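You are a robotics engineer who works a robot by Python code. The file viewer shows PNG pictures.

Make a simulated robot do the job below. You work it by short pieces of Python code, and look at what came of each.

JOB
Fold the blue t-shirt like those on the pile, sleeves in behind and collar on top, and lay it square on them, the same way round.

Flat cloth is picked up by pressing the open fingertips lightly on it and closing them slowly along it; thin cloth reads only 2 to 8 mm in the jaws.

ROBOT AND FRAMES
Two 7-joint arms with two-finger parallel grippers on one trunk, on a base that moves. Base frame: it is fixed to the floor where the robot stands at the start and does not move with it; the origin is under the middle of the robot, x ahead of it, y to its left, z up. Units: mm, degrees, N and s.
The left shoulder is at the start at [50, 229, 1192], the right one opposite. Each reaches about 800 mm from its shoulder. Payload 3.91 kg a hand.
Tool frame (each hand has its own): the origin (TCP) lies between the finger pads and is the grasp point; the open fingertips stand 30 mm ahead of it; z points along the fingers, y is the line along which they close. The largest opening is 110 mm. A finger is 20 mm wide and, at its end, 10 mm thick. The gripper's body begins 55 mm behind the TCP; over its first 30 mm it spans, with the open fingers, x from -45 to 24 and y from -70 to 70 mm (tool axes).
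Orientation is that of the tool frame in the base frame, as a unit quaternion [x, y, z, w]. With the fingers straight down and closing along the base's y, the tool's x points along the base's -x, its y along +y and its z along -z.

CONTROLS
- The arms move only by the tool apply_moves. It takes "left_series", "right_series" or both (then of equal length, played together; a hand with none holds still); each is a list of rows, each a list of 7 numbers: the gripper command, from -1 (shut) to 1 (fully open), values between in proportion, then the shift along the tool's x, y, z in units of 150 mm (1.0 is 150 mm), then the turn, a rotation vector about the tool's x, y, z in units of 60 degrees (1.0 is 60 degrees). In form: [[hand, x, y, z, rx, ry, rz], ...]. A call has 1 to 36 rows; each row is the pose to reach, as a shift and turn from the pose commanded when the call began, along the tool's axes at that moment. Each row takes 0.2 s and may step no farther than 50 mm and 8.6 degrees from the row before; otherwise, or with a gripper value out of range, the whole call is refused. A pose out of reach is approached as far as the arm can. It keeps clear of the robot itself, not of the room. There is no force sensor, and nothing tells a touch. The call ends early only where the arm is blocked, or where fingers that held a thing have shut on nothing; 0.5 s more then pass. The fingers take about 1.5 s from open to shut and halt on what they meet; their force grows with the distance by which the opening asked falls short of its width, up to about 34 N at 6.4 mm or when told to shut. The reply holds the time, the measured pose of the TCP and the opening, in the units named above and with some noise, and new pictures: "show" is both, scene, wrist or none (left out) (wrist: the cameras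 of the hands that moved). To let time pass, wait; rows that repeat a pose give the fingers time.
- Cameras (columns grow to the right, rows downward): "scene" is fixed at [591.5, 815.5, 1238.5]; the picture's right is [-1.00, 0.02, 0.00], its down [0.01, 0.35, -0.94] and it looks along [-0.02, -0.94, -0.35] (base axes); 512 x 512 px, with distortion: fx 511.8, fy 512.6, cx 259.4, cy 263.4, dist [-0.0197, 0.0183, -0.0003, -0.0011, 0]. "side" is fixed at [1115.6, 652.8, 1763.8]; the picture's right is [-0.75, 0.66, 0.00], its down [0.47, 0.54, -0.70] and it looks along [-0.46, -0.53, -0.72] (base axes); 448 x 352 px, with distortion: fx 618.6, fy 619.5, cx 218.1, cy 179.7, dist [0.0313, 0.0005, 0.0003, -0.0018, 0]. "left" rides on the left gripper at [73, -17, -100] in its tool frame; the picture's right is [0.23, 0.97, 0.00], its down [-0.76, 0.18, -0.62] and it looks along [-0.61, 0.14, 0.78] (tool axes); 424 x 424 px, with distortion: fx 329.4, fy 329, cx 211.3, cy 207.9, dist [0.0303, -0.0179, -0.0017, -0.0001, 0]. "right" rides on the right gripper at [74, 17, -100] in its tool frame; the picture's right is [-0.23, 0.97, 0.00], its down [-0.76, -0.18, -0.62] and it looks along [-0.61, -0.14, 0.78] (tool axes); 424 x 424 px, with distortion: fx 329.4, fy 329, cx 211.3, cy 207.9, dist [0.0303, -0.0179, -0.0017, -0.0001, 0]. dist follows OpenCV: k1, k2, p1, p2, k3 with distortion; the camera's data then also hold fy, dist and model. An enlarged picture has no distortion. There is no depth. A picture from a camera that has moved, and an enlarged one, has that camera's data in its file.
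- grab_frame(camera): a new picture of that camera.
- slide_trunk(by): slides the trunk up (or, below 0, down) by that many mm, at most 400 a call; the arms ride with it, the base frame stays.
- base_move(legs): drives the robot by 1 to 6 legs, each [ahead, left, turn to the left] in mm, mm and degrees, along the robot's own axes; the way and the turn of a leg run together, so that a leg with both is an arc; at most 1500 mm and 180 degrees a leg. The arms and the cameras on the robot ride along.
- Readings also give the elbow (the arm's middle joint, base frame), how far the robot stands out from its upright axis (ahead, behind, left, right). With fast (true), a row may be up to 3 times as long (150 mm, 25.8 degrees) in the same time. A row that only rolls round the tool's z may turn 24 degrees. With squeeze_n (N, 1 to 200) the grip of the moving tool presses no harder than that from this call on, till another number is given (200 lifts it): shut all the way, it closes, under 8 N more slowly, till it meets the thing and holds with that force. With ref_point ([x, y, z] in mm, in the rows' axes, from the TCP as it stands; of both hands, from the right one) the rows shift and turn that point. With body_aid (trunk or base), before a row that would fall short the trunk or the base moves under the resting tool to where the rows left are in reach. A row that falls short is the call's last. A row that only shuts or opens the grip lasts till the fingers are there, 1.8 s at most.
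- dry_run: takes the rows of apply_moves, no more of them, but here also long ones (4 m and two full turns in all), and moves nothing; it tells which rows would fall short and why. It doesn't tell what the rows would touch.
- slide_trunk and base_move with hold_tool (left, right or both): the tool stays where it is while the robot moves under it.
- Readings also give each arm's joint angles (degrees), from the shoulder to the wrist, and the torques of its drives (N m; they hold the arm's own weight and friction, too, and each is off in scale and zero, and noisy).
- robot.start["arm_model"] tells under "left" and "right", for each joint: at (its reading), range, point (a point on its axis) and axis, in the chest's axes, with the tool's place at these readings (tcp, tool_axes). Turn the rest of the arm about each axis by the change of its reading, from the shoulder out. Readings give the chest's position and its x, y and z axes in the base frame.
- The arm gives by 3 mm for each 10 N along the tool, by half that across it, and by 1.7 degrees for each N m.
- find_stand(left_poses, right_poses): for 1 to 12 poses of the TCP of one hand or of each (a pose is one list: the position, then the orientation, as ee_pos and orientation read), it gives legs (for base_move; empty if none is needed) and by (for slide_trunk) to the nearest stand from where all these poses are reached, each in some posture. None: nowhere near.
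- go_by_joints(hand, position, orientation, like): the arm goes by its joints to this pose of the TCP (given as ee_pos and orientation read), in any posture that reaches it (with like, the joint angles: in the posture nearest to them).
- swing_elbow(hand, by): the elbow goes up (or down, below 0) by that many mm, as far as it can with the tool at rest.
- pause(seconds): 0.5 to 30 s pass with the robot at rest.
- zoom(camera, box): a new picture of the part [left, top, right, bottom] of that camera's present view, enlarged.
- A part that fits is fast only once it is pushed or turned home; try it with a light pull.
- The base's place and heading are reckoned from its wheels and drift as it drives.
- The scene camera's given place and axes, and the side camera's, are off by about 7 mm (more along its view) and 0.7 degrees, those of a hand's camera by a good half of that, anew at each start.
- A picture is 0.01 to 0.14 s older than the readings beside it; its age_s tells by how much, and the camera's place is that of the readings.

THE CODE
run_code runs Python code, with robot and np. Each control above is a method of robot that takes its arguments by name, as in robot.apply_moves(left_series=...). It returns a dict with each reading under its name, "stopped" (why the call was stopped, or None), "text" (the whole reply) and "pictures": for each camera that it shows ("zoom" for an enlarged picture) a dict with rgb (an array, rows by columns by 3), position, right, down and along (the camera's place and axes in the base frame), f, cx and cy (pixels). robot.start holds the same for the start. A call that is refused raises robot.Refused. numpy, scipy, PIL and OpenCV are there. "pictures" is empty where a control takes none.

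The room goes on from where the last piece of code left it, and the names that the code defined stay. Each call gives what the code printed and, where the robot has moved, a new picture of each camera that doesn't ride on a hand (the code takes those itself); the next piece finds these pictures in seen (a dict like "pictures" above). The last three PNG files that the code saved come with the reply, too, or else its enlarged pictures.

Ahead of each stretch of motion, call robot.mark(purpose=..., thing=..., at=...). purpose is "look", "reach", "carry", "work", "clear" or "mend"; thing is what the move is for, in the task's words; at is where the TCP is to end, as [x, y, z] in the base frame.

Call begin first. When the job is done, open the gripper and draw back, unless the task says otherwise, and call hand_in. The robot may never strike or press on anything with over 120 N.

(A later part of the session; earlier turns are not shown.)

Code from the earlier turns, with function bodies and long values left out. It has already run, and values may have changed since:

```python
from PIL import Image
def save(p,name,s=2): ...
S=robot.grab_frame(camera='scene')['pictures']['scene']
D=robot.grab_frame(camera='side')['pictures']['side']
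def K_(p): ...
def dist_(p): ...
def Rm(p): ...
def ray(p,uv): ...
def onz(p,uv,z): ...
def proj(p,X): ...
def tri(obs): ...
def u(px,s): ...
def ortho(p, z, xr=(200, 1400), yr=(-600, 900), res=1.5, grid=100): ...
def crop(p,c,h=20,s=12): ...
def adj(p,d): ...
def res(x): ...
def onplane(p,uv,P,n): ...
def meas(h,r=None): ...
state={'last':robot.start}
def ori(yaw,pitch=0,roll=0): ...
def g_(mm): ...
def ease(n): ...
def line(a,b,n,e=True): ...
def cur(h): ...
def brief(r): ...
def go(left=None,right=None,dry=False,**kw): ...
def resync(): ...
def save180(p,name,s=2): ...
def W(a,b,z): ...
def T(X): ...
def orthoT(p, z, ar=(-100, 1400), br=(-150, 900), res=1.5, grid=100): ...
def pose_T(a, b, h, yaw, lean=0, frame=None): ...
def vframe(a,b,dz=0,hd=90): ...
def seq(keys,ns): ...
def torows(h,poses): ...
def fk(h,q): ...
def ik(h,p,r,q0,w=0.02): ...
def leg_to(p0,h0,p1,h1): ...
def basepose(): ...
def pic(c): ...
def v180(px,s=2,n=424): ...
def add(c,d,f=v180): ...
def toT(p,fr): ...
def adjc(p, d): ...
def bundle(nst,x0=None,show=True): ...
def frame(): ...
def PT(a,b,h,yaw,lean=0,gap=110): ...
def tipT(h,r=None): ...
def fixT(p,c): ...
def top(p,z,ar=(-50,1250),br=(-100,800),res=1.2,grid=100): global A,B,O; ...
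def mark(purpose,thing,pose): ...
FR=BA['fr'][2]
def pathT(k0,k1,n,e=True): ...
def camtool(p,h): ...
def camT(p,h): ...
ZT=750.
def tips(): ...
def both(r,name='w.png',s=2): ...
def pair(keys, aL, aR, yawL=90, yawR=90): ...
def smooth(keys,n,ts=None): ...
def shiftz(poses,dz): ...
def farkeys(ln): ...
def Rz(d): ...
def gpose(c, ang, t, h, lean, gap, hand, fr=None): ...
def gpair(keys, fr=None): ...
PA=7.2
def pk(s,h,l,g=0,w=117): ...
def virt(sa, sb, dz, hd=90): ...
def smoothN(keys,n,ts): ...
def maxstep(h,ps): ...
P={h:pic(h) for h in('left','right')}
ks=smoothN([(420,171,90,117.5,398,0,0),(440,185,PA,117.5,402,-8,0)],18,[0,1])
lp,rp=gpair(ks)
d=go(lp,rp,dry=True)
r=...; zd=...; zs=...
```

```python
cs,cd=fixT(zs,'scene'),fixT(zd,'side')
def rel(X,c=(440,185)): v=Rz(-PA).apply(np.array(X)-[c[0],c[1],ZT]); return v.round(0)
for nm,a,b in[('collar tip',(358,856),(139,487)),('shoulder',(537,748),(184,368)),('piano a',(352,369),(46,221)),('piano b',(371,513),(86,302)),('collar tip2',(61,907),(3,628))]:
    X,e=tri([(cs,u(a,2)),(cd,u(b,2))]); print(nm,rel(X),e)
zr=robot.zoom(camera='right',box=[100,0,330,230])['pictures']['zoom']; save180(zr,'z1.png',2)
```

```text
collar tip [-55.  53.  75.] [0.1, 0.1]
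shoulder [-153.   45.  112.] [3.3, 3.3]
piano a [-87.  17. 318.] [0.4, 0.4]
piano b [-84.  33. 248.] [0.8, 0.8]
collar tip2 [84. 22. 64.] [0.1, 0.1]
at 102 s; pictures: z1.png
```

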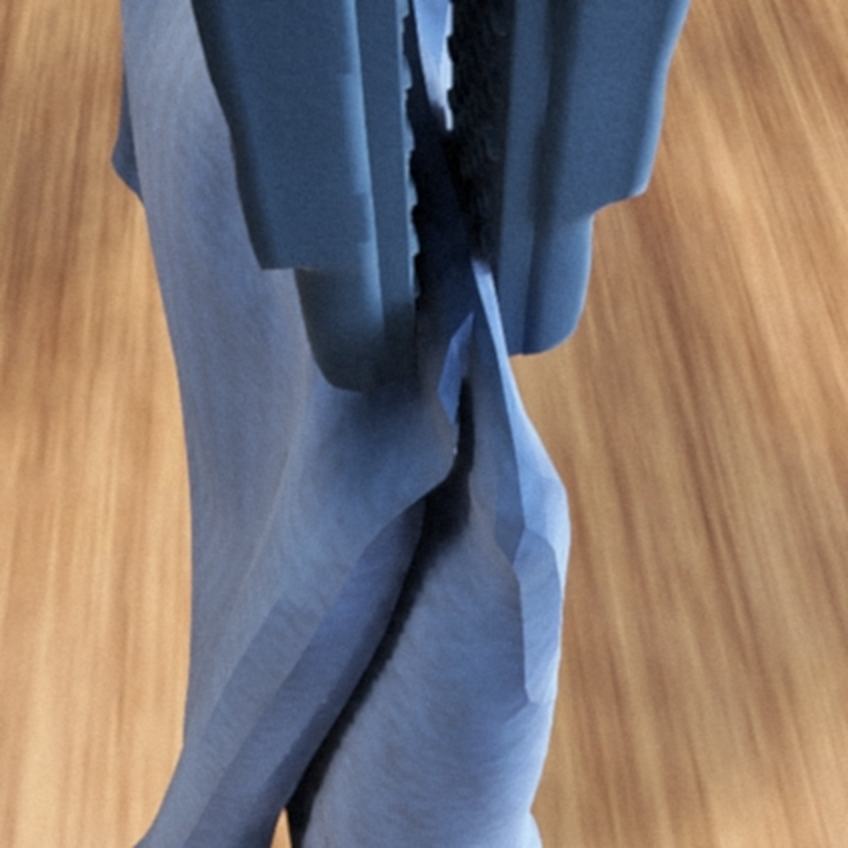

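```python
cS,cD=fixT(S,'scene'),fixT(D,'side')
for nm,a,b in[('outer',(101,285),(82,264)),('tip',(81,297),(68,288)),('hem a',(36,295),(32,305)),('hem b',(61,288),(47,296))]:
    X,e=tri([(cS,a),(cD,b)]); print(nm,(X-[420,171,ZT]).round(),e)
cr=camT(r['pictures']['right'],'right')
for z in(850,900,950):
    print(z,[rel(onz(cr,v180(p),z)) for p in[(1103-848,470),(1190-848,847),(1120-848,847),(1325-848,847)]])
```

```text
outer [-55. 145. 107.] [1.7, 1.7]
tip [-16. 140.  85.] [5.2, 5.2]
hem a [ 53. 116.  96.] [1.6, 1.6]
hem b [ 18. 125. 100.] [8.2, 8.2]
850 [array([-137.,  -36.,  100.]), array([125.,  -8., 100.]), array([117., -44., 100.]), array([141.,  66., 100.])]
900 [array([-99., -36., 150.]), array([132., -10., 150.]), array([125., -43., 150.]), array([146.,  54., 150.])]
950 [array([-62., -35., 200.]), array([139., -13., 200.]), array([132., -41., 200.]), array([151.,  43., 200.])]
at 102 s; pictures: none, as the robot has not moved
```

```python
r=robot.base_move(legs=[[-14,-545,0]]); state['last']=r; resync(); brief(r); tips()
p,h0=basepose(); print('robot in table frame',Rz(-FR[1]).apply(p-frame()[0]).round(),h0-FR[1])
P={h:pic(h) for h in('left','right')}; both(P)
L6,R6=P['left'],P['right']
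ims=[top(camT(P[h],h),785,ar=(600,1300),br=(-100,750),res=.9,grid=50) for h in P]
Image.fromarray(np.hstack(ims)).save('o.png')
```

```text
t 107.3 stopped None base [1638.1, -380.0, 110.8] chest [1641.6, -380.2, 1237.8]
  left [1412.7, 3.1, 1183.9] cmd [1412.7    3.1 1183.9] gap 6.6 elbow [1194.8, -206.0, 1315.0] q [105.3, 27.6, -83.9, 101.3, -81.8, 98.8, -9.2] tau [12.76, 1.21, 7.54, -0.82, -0.27, -0.07, 0.03]
  right [1622.0, 110.9, 1189.0] cmd [1622.   110.9 1189. ] gap 6.9 elbow [1923.1, 40.1, 1302.0] q [104.4, 39.8, -83.1, 101.2, -82.8, 98.9, 146.2] tau [13.42, 0.2, 6.9, -1.37, -0.22, -0.09, 0.19]
tips [877.9 166.3 404.2] [1111.7  193.6  409.3]
robot in table frame [ 954. -276.    0.] 90.13850146513253
at 108 s; pictures: scene, side, w.png, o.png
```

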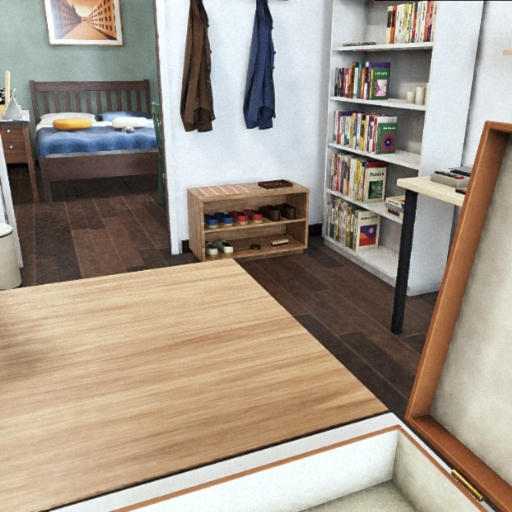

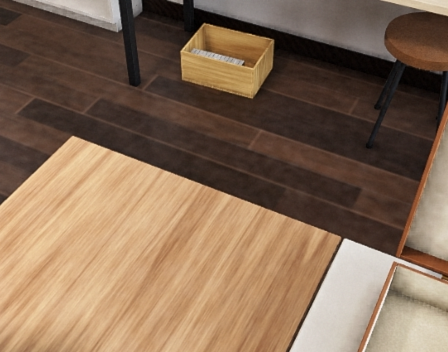

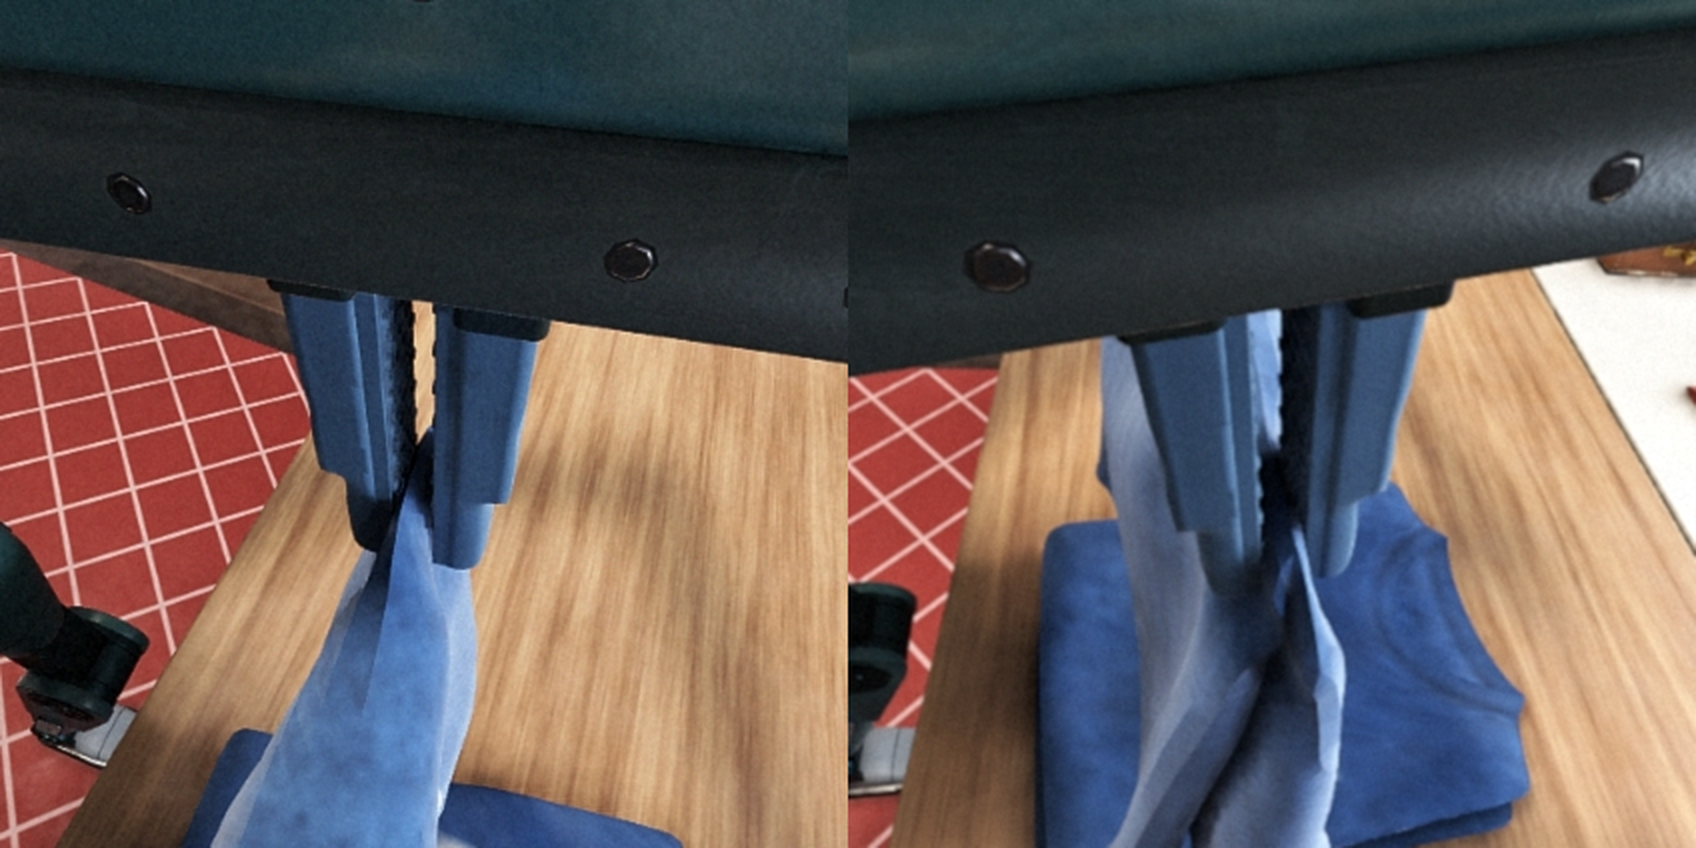

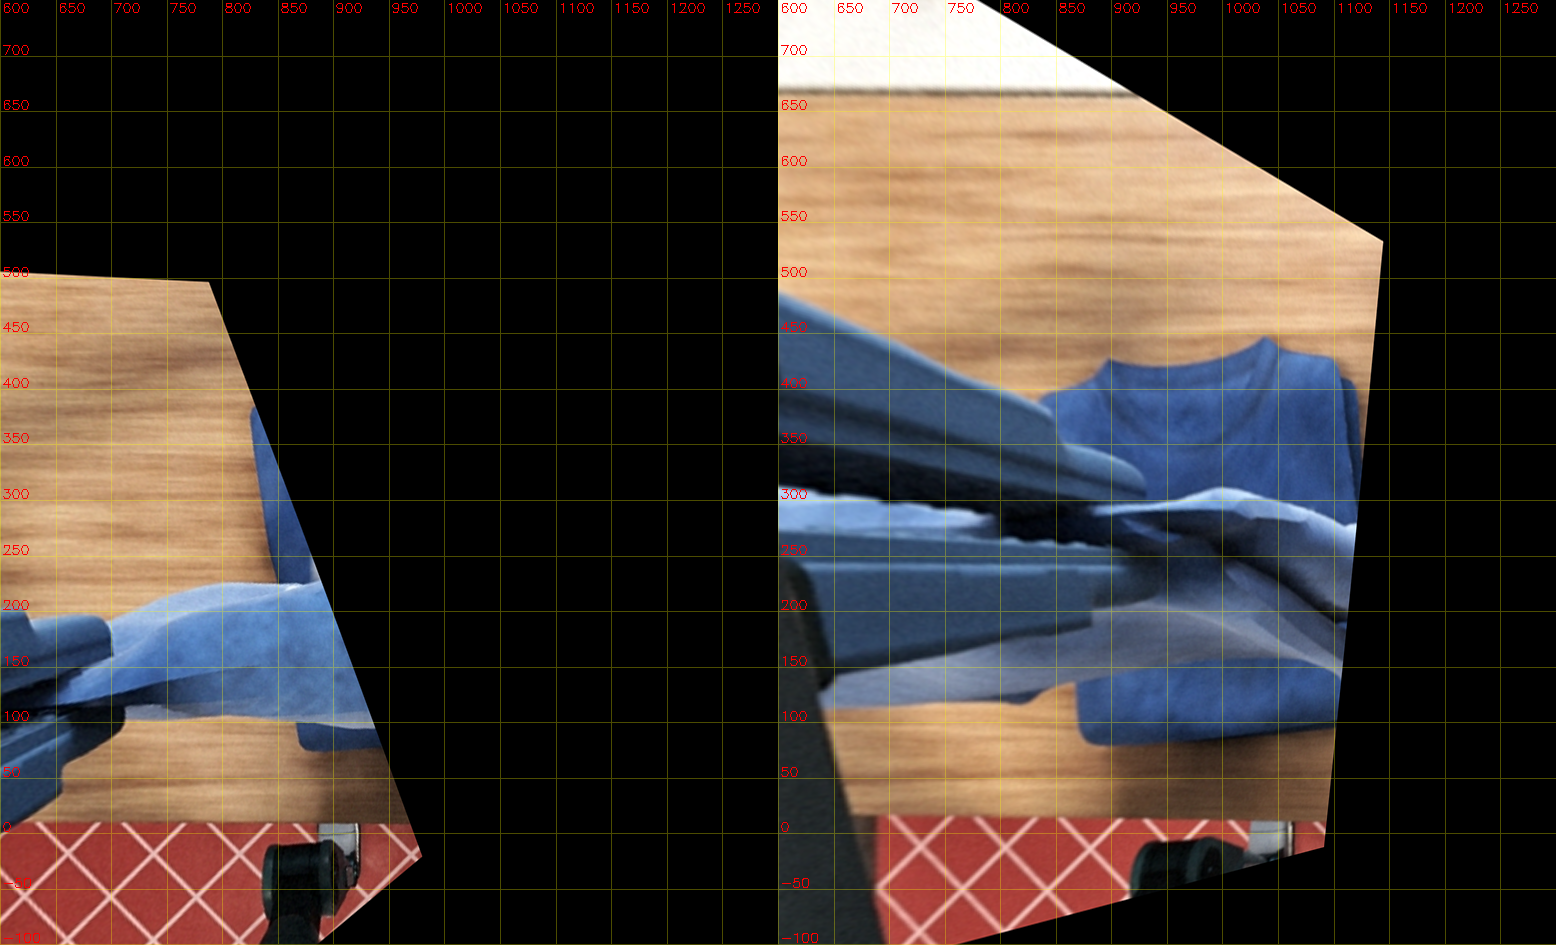

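```python
PC=np.array([1004.,90.]);PA=7.3
def pk(s,h,l,g=0,w=117.5,t=0):
    c=PC+Rz(PA).apply([t,s,0])[:2]; return (c[0],c[1],PA,w,h,l,g)
def relP(X): return Rz(-PA).apply(np.array(X,float)-[PC[0],PC[1],ZT])
c0=(tipT('left')+tipT('right'))/2; r0=relP([c0[0],c0[1],ZT]); print(r0)
k0=(c0[0],c0[1],6.7,117.5,402,-8,0)
out=smoothN([k0,pk(230,404,-24),pk(375,392,-40)],17,[0,.5,1])
for le in(-38,-34,-30):
    dnk=smoothN([pk(375,392,-40),pk(352,337,-40),pk(200,200,-34),pk(60,76,le+2),pk(36,60,le+1),pk(16,52,le)],26,[0,.12,.52,.89,.95,1])
    ret=[pk(16,52,le,36),pk(-4,78,le,40),pk(-8,130,le+10,50),pk(20,250,-10,70)]
    lp,rp=gpair(list(out[3::4])+list(dnk[::2])+[dnk[-1]]+ret); print(le); d=go(lp,rp,dry=True)
    if 'every row is in reach' in d['text']: break
lp,rp=gpair(out); print(maxstep('left',lp),maxstep('right',rp))
d=go(lp,rp,dry=True)
if 'every row is in reach' in d['text']:
    mark('carry','folded blue t-shirt (onto the pile)',gpair([dnk[-1]])[1][0])
    r=go(lp,rp,show='wrist'); tips(); both(r)
```

```text
[ 2.29810965 90.38623523  0.        ]
-38
right hand would fall short: row 16, 17, 18, 19, 20 (row 16: joint 5, 7 at its end (1 is at the shoulder); short by 23.0 mm and 1.0 degrees; another posture of the arm reaches the last pose; with body_aid the robot looks for a place from which the rows are in reach)
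-34
right hand would fall short: row 17, 18, 19, 20 (row 17: joint 5, 7 at its end (1 is at the shoulder); short by 13.0 mm and 1.0 degrees; another posture of the arm reaches the last pose; with body_aid the robot looks for a place from which the rows are in reach)
-30
every row is in reach
(np.float64(20.6), np.float64(2.4)) (np.float64(20.6), np.float64(2.4))
every row is in reach
t 112.6 stopped None base [1638.2, -379.9, 110.8] chest [1642.1, -380.0, 1237.8]
  left [1285.1, 239.4, 1167.6] cmd [1285.3  239.  1167. ] gap 6.6 elbow [1251.0, -153.0, 1285.9] q [99.2, 13.9, -92.4, 56.2, -113.6, 69.5, -36.3] tau [17.2, 0.54, 6.77, -0.47, -0.63, -0.53, 0.04]
  right [1493.9, 348.8, 1171.3] cmd [1492.8  349.2 1171.5] gap 6.8 elbow [1780.0, 52.1, 1272.0] q [96.0, 13.7, -84.9, 46.6, -108.6, 63.2, 119.1] tau [18.67, 1.11, 5.36, 0.23, -0.49, -0.86, 0.15]
[]
tips [839.8 447.4 394.5] [1073.7  476.1  398.3]
at 113 s; pictures: scene, side, w.png
```

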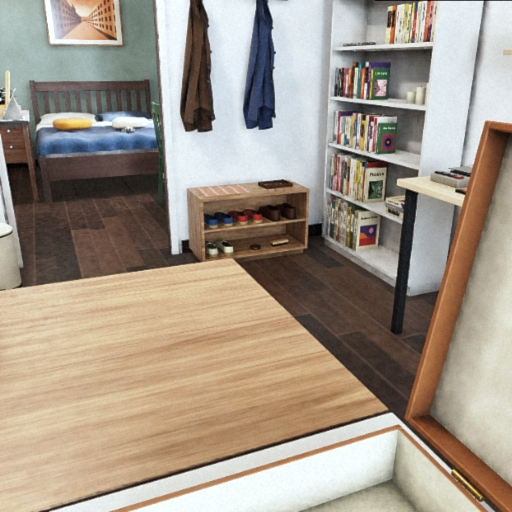

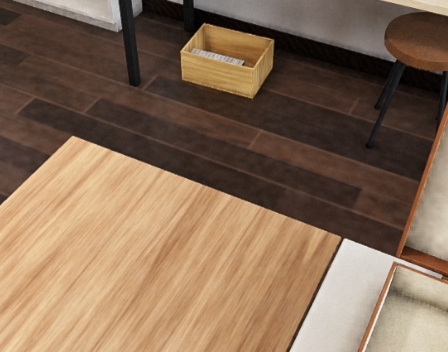

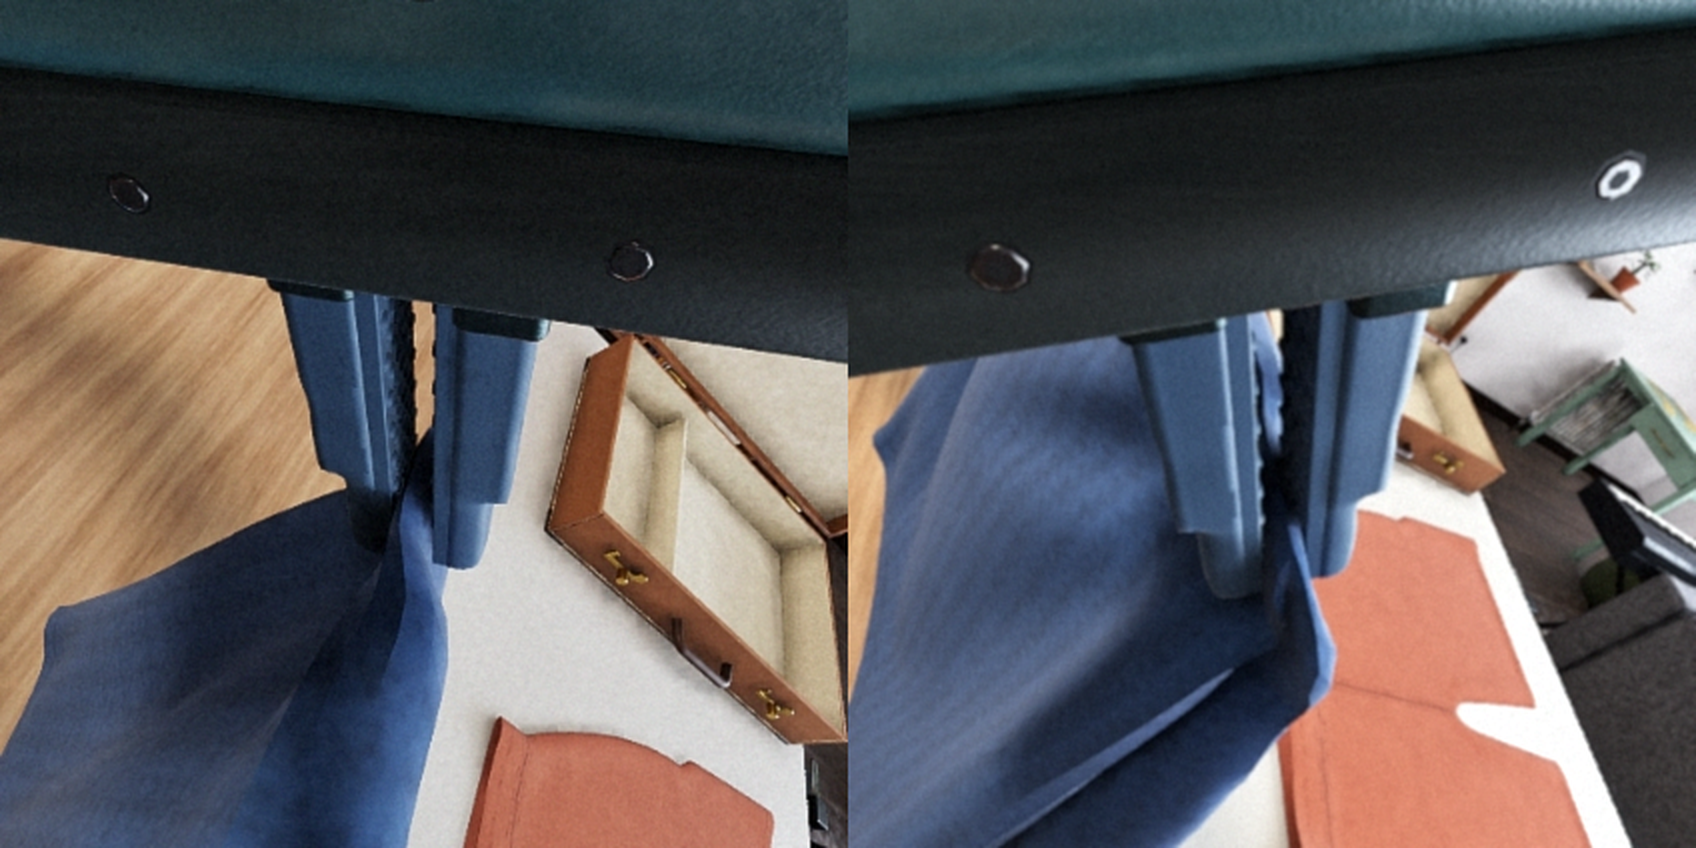

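```python
cl,cr=camT(r['pictures']['left'],'left'),camT(r['pictures']['right'],'right')
X,e=tri([(cl,v180((53,611))),(cr,v180((27,437)))]); print(relP(X).round(),e)
```

```text
[-144.  351.   86.] [2.9, 2.9]
at 113 s; pictures: none, as the robot has not moved
```

```python
d1=smoothN([pk(375,392,-40),pk(345,337,-38),pk(265,262,-32),pk(170,174,-26)],16,[0,.22,.58,1])
d2=smoothN([pk(170,174,-26),pk(62,77,-28),pk(37,60,-29),pk(16,52,-30)],13,[0,.72,.88,1])
lp,rp=gpair(list(d1)+list(d2)); d=go(lp,rp,dry=True)
if 'every row is in reach' in d['text']:
    lp,rp=gpair(d1)
    r=go(lp,rp,show='wrist'); tips(); both(r)
```

```text
every row is in reach
t 119.9 stopped None base [1638.2, -379.9, 110.8] chest [1642.6, -380.4, 1237.7]
  left [1378.3, 62.8, 953.0] cmd [1378.5   63.3  953. ] gap 6.5 elbow [1194.0, -196.1, 1202.1] q [83.8, 27.1, -103.1, 100.5, -125.5, 73.5, -0.7] tau [13.7, 0.35, 7.91, 1.21, -0.37, 0.11, 0.02]
  right [1586.9, 173.3, 957.4] cmd [1586.1  173.5  957.5] gap 6.8 elbow [1915.9, 46.2, 1191.0] q [80.1, 38.8, -96.8, 99.4, -123.0, 64.6, 152.6] tau [13.71, 1.04, 7.02, 0.91, -0.46, -0.17, 0.17]
[]
tips [865.5 243.2 176. ] [1099.5  273.   180.4]
at 120 s; pictures: scene, side, w.png
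```

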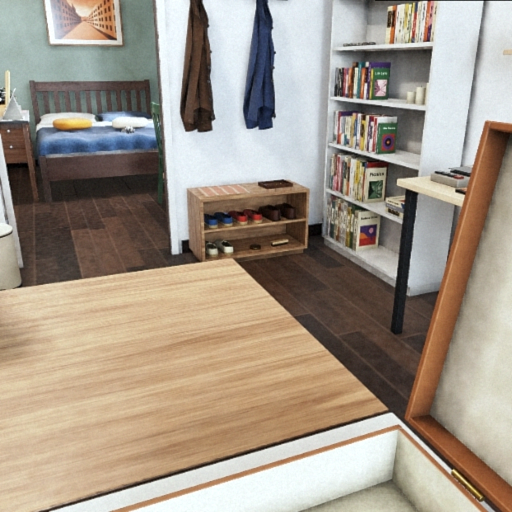

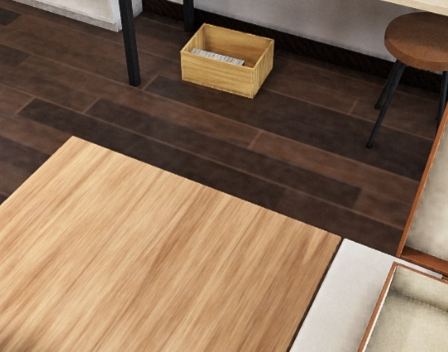

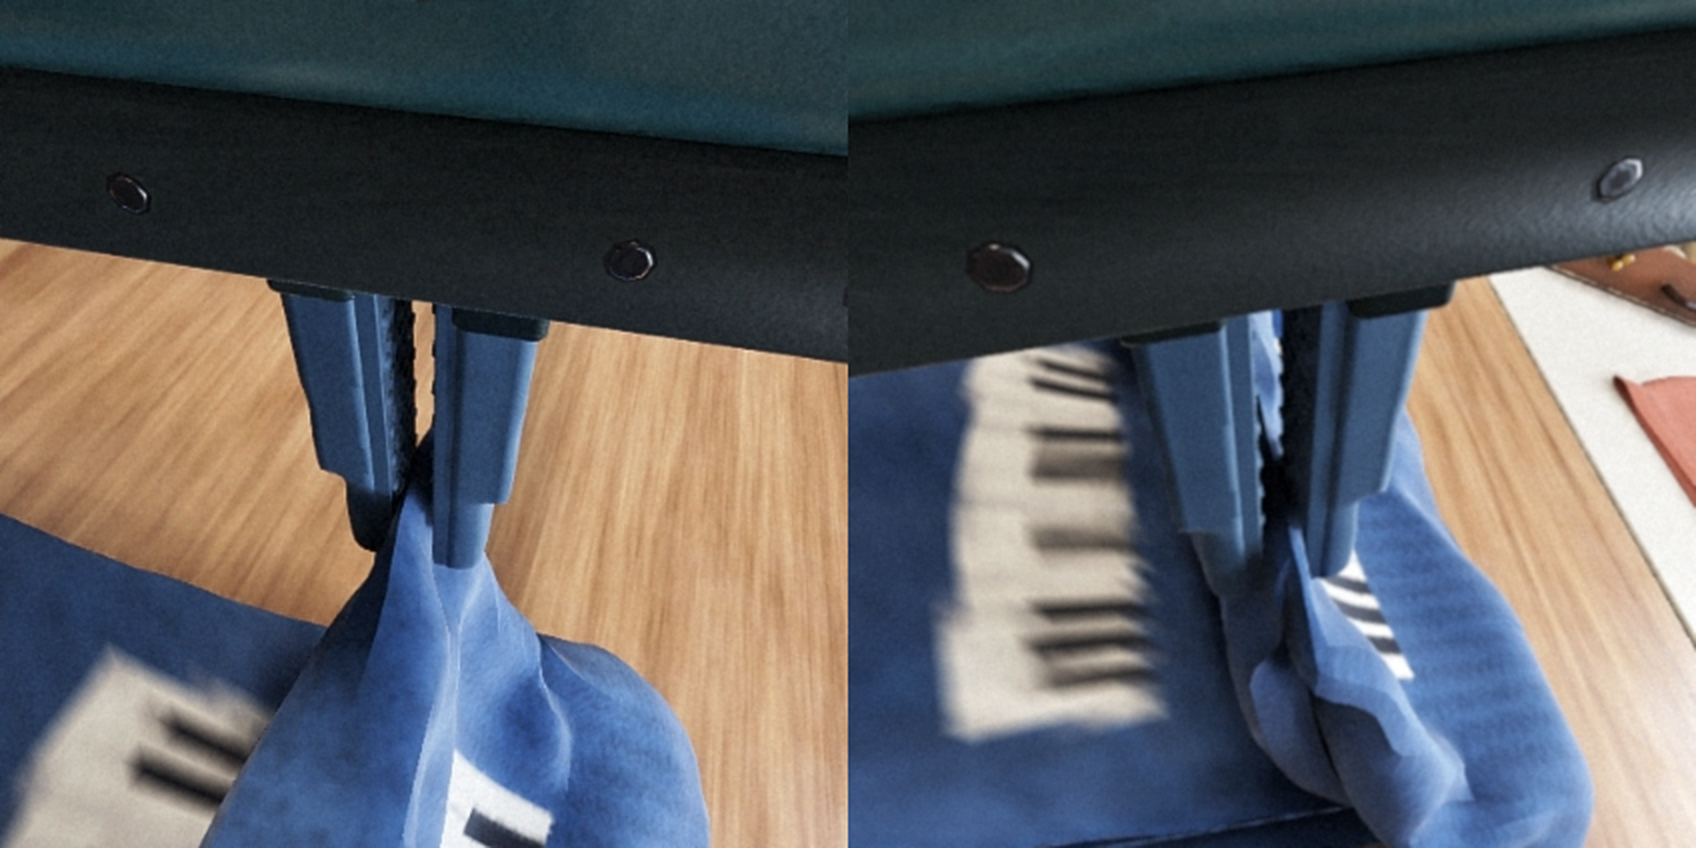

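```python
L7,R7=r['pictures']['left'],r['pictures']['right']
zl=robot.zoom(camera='left',box=[40,0,320,200])['pictures']['zoom']; zr=robot.zoom(camera='right',box=[20,0,270,250])['pictures']['zoom']
def bright(p,name,s=2,g=.7):
    im=(255*(p['rgb'][::-1,::-1]/255.)**g).astype(np.uint8); Image.fromarray(im).resize((im.shape[1]*s,im.shape[0]*s),Image.LANCZOS).save(name)
bright(zl,'z1.png',3);bright(zr,'z2.png',3)
cl,cr=camT(L7,'left'),camT(R7,'right')
print('cams',relP(cl['position']).round(),relP(cr['position']).round())
for z in(750,785,810,835):
    print(z-750,'R',[relP(onz(cr,v180((x-848,y)),z)).round()[:2] for x,y in[(1590,800),(1500,600),(1410,420),(1410,678),(1345,808),(1165,717)]],'L',[relP(onz(cl,v180(p),z)).round()[:2] for p in[(705,800),(660,695),(590,645),(552,815)]])
```

```text
cams [-43. 129. 300.] [183. 104. 283.]
0 R [array([154., 435.]), array([ 39., 440.]), array([-115.,  436.]), array([ 83., 346.]), array([137., 285.]), array([ 91., 208.])] L [array([-141.,  415.]), array([-186.,  386.]), array([-196.,  338.]), array([-109.,  324.])]
35 R [array([157., 394.]), array([ 57., 398.]), array([-78., 395.]), array([ 96., 316.]), array([143., 263.]), array([103., 195.])] L [array([-130.,  382.]), array([-169.,  356.]), array([-179.,  314.]), array([-101.,  301.])]
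60 R [array([160., 365.]), array([ 70., 369.]), array([-52., 366.]), array([105., 295.]), array([147., 247.]), array([111., 186.])] L [array([-122.,  358.]), array([-157.,  335.]), array([-166.,  297.]), array([-96., 285.])]
85 R [array([163., 336.]), array([ 82., 339.]), array([-26., 337.]), array([113., 274.]), array([151., 231.]), array([119., 177.])] L [array([-114.,  334.]), array([-145.,  313.]), array([-153.,  279.]), array([-90., 269.])]
at 121 s; pictures: z1.png, z2.png
```

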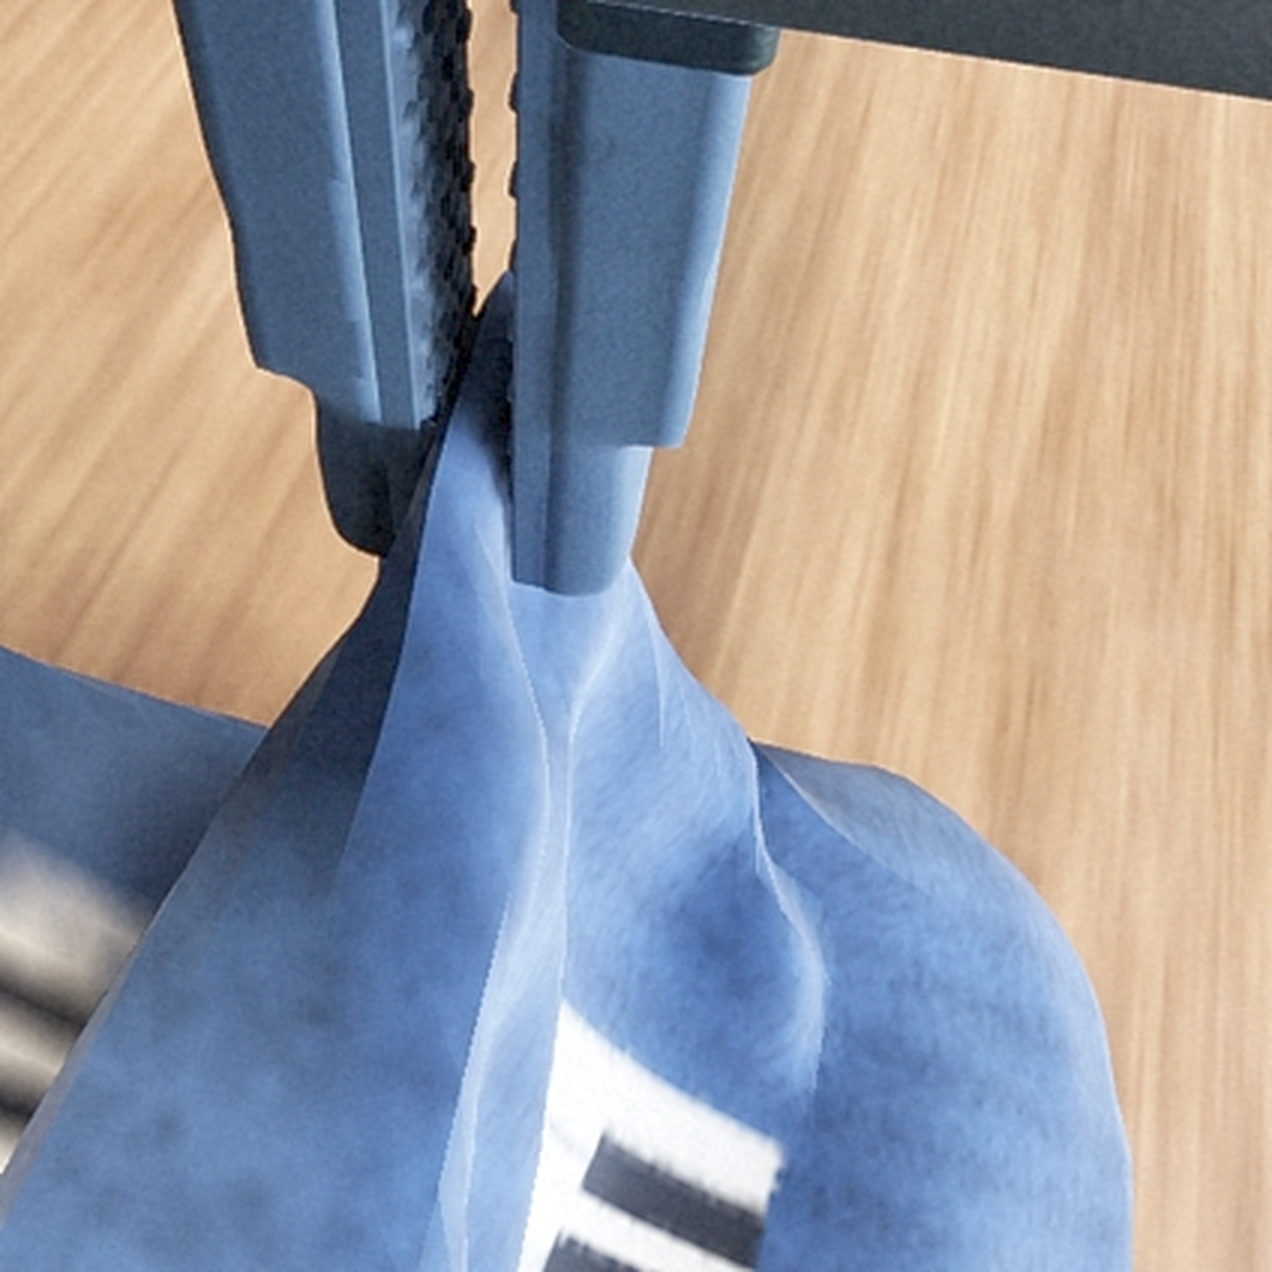

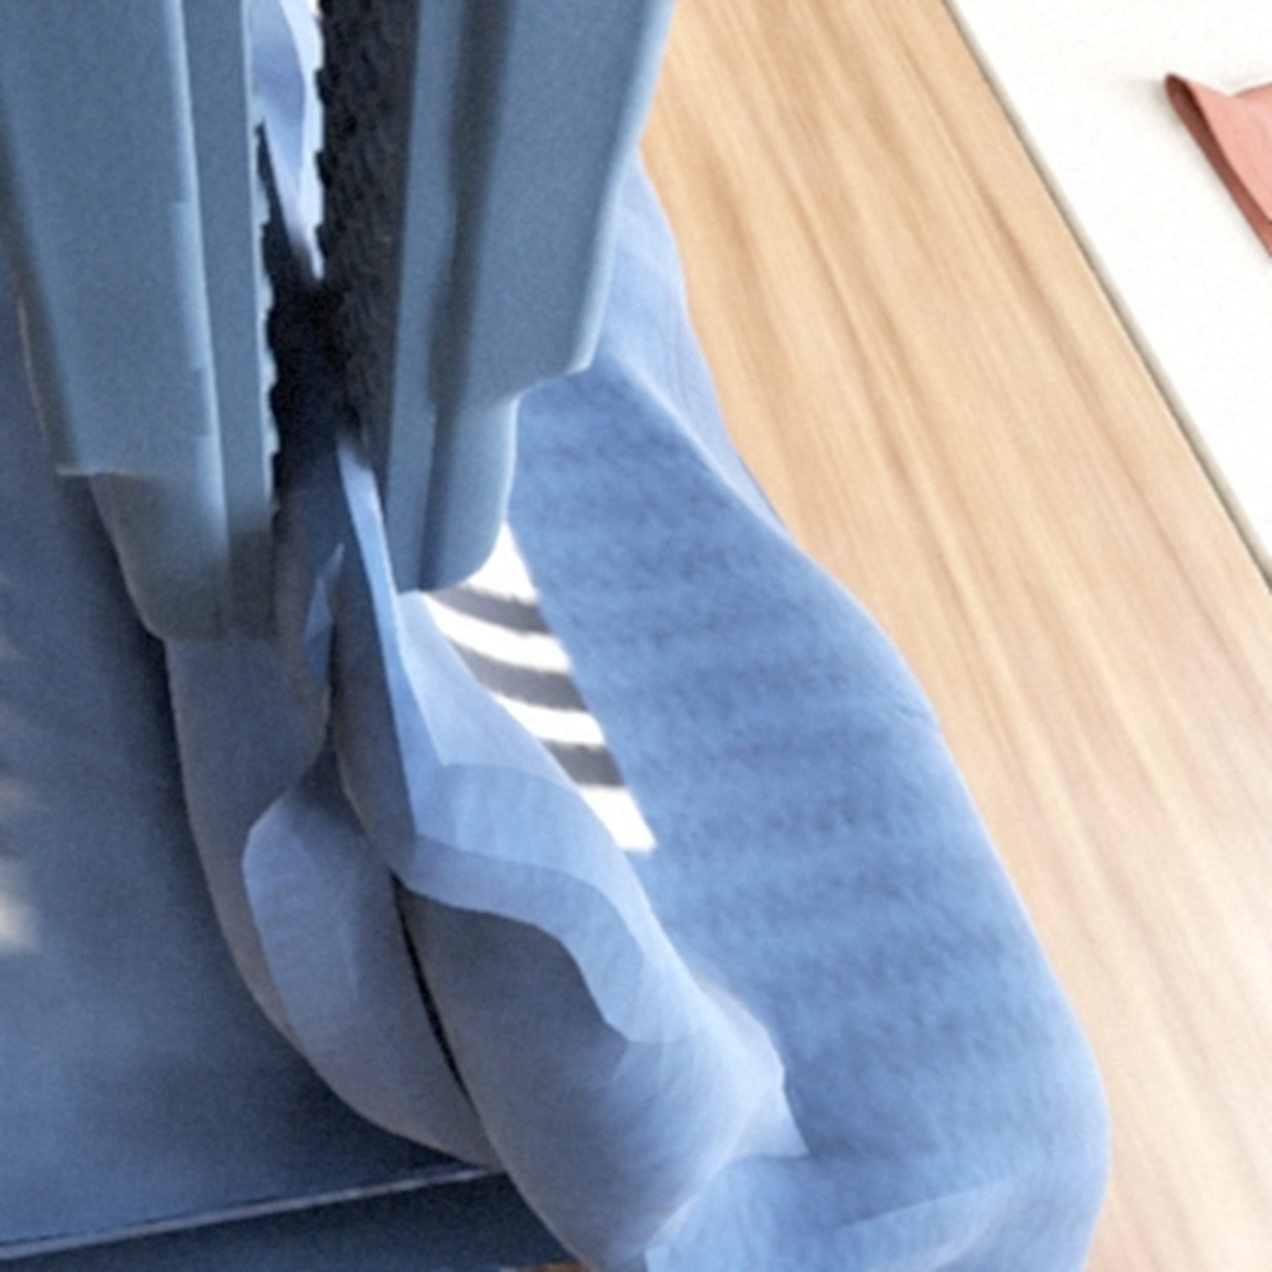

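```python
d2=smoothN([pk(170,174,-26),pk(110,112,-27),pk(62,74,-28),pk(37,60,-29),pk(16,53,-30)],16,[0,.42,.72,.88,1])
lp,rp=gpair(d2); d=go(lp,rp,dry=True)
if 'every row is in reach' in d['text']:
    r=go(lp,rp,show='wrist'); tips(); both(r)
```

```text
every row is in reach
t 124.4 stopped None base [1638.2, -379.9, 110.8] chest [1642.4, -380.3, 1237.5]
  left [1451.5, -73.9, 831.6] cmd [1451.6  -74.3  831. ] gap 6.8 elbow [1221.0, -207.0, 1106.0] q [65.2, 22.5, -115.8, 114.6, -155.8, 83.6, 27.6] tau [9.21, -0.45, 5.53, 3.97, -0.33, 0.22, 0.1]
  right [1659.0, 35.1, 835.2] cmd [1659.1   35.9  835.5] gap 6.8 elbow [1994.8, -38.0, 1075.2] q [41.1, 49.5, -85.6, 119.9, -164.1, 68.2, 166.0] tau [8.01, 4.2, 4.52, 3.94, -0.33, -0.07, 0.17]
[]
tips [885.4  91.4  55.7] [1118.1  120.2   59.2]
at 125 s; pictures: scene, side, w.png
```

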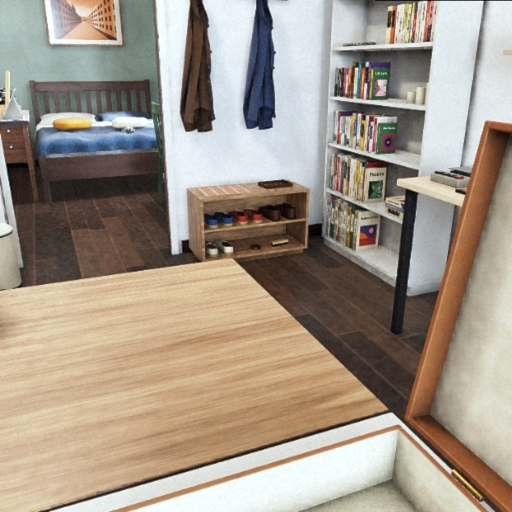

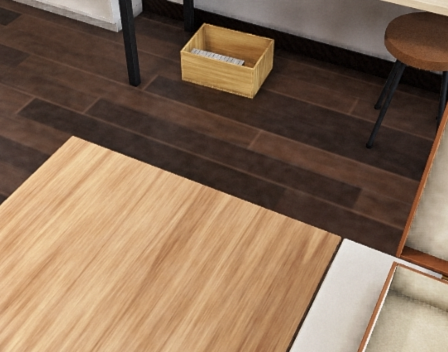

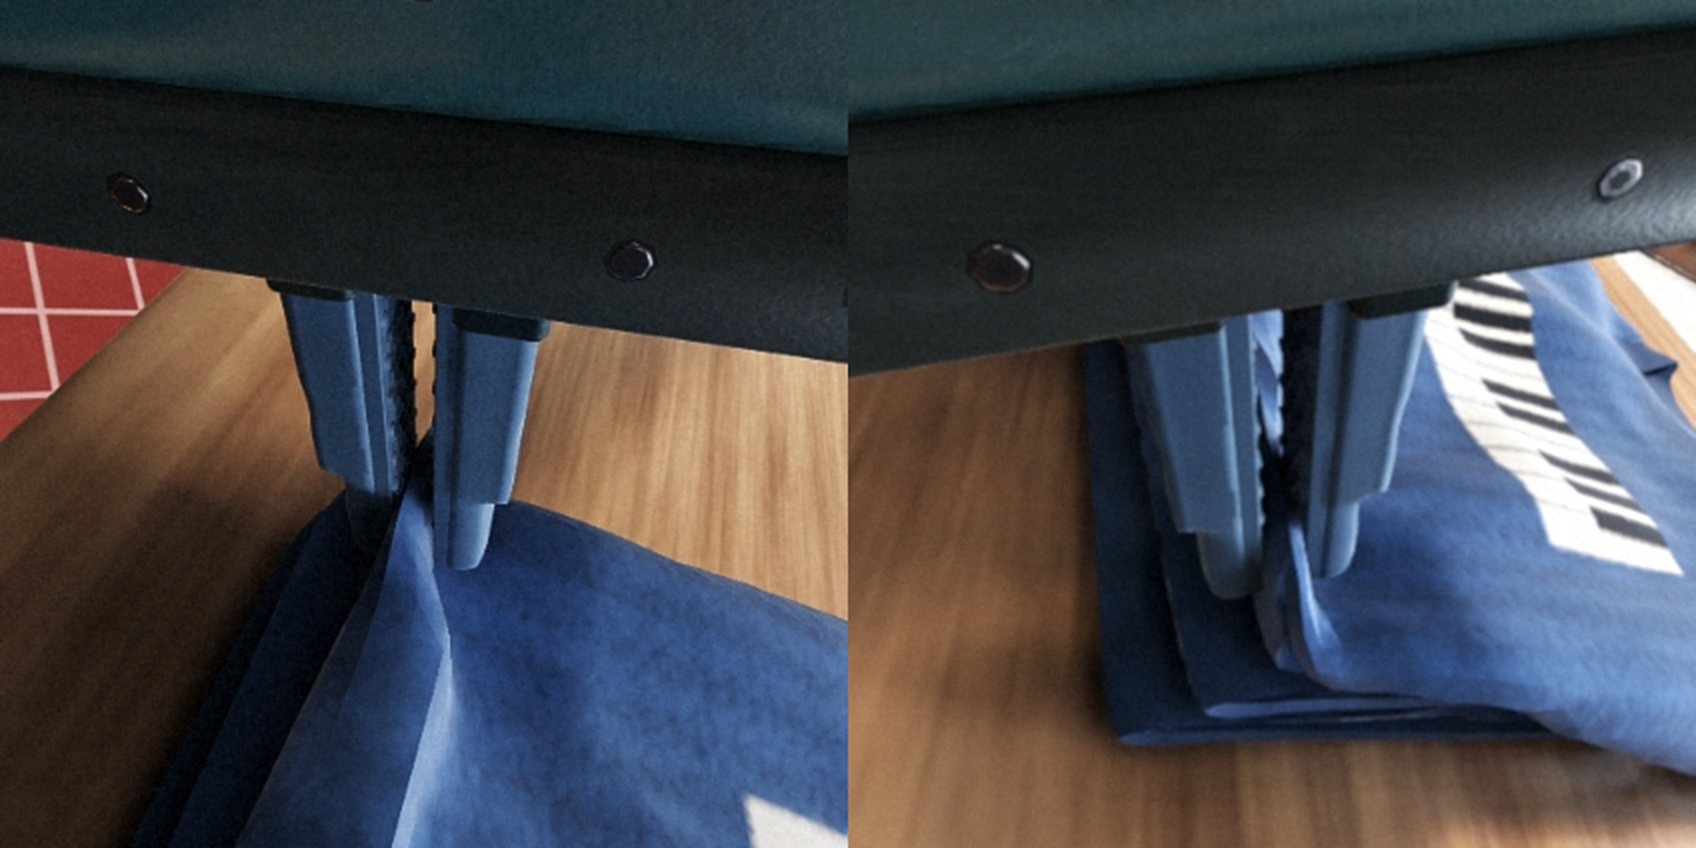

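```python
L8,R8=r['pictures']['left'],r['pictures']['right']
cl,cr=camT(L8,'left'),camT(R8,'right')
print('cams',relP(cl['position']).round(),relP(cr['position']).round())
def topP(p,h,tr=(-260,260),sr=(-80,420),res=.7,grid=50):
    q=dict(p); M=Rz(-PA).as_matrix(); q['position']=M@(np.array(p['position'])-[PC[0],PC[1],ZT])
    for k in('right','down','along'): q[k]=M@np.array(p[k])
    return top(q,h,ar=tr,br=sr,res=res,grid=grid)
for h in(8,25,35,50):
    print(h,'R',[relP(onz(cr,v180((x-848,y)),ZT+h)).round()[:2].tolist() for x,y in[(1120,738),(1083,350),(1205,710),(1160,530),(1500,715),(1695,770),(1682,573),(1550,546),(1678,365)]],'L',[relP(onz(cl,v180(p),ZT+h)).round()[:2].tolist() for p in[(133,847),(300,535),(172,847),(340,495),(520,502),(847,618),(745,795)]])
zr=robot.zoom(camera='right',box=[0,0,330,330])['pictures']['zoom']; bright(zr,'z1.png',3,.6)
zl=robot.zoom(camera='left',box=[0,0,380,230])['pictures']['zoom']; bright(zl,'z2.png',3,.55)
```

```text
cams [-43. -33. 176.] [182. -57. 158.]
8 R [[136.0, -1.0], [11.0, -3.0], [132.0, 21.0], [81.0, 16.0], [139.0, 122.0], [164.0, 209.0], [81.0, 293.0], [73.0, 198.0], [-134.0, 529.0]] L [[-48.0, -8.0], [-126.0, 0.0], [-50.0, -0.0], [-143.0, 7.0], [-173.0, 69.0], [-203.0, 244.0], [-110.0, 171.0]]
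25 R [[142.0, -7.0], [31.0, -9.0], [137.0, 12.0], [92.0, 8.0], [144.0, 102.0], [166.0, 179.0], [93.0, 254.0], [85.0, 169.0], [-98.0, 462.0]] L [[-48.0, -10.0], [-117.0, -3.0], [-49.0, -4.0], [-133.0, 3.0], [-160.0, 59.0], [-187.0, 216.0], [-103.0, 151.0]]
35 R [[145.0, -11.0], [42.0, -12.0], [141.0, 7.0], [99.0, 3.0], [147.0, 90.0], [167.0, 161.0], [99.0, 230.0], [93.0, 152.0], [-77.0, 423.0]] L [[-47.0, -12.0], [-113.0, -5.0], [-49.0, -5.0], [-127.0, 1.0], [-152.0, 53.0], [-178.0, 199.0], [-99.0, 139.0]]
50 R [[149.0, -17.0], [59.0, -18.0], [146.0, -1.0], [109.0, -5.0], [151.0, 72.0], [169.0, 134.0], [109.0, 195.0], [104.0, 126.0], [-45.0, 364.0]] L [[-47.0, -14.0], [-105.0, -8.0], [-48.0, -8.0], [-118.0, -3.0], [-141.0, 43.0], [-163.0, 175.0], [-93.0, 120.0]]
at 125 s; pictures: z1.png, z2.png
```

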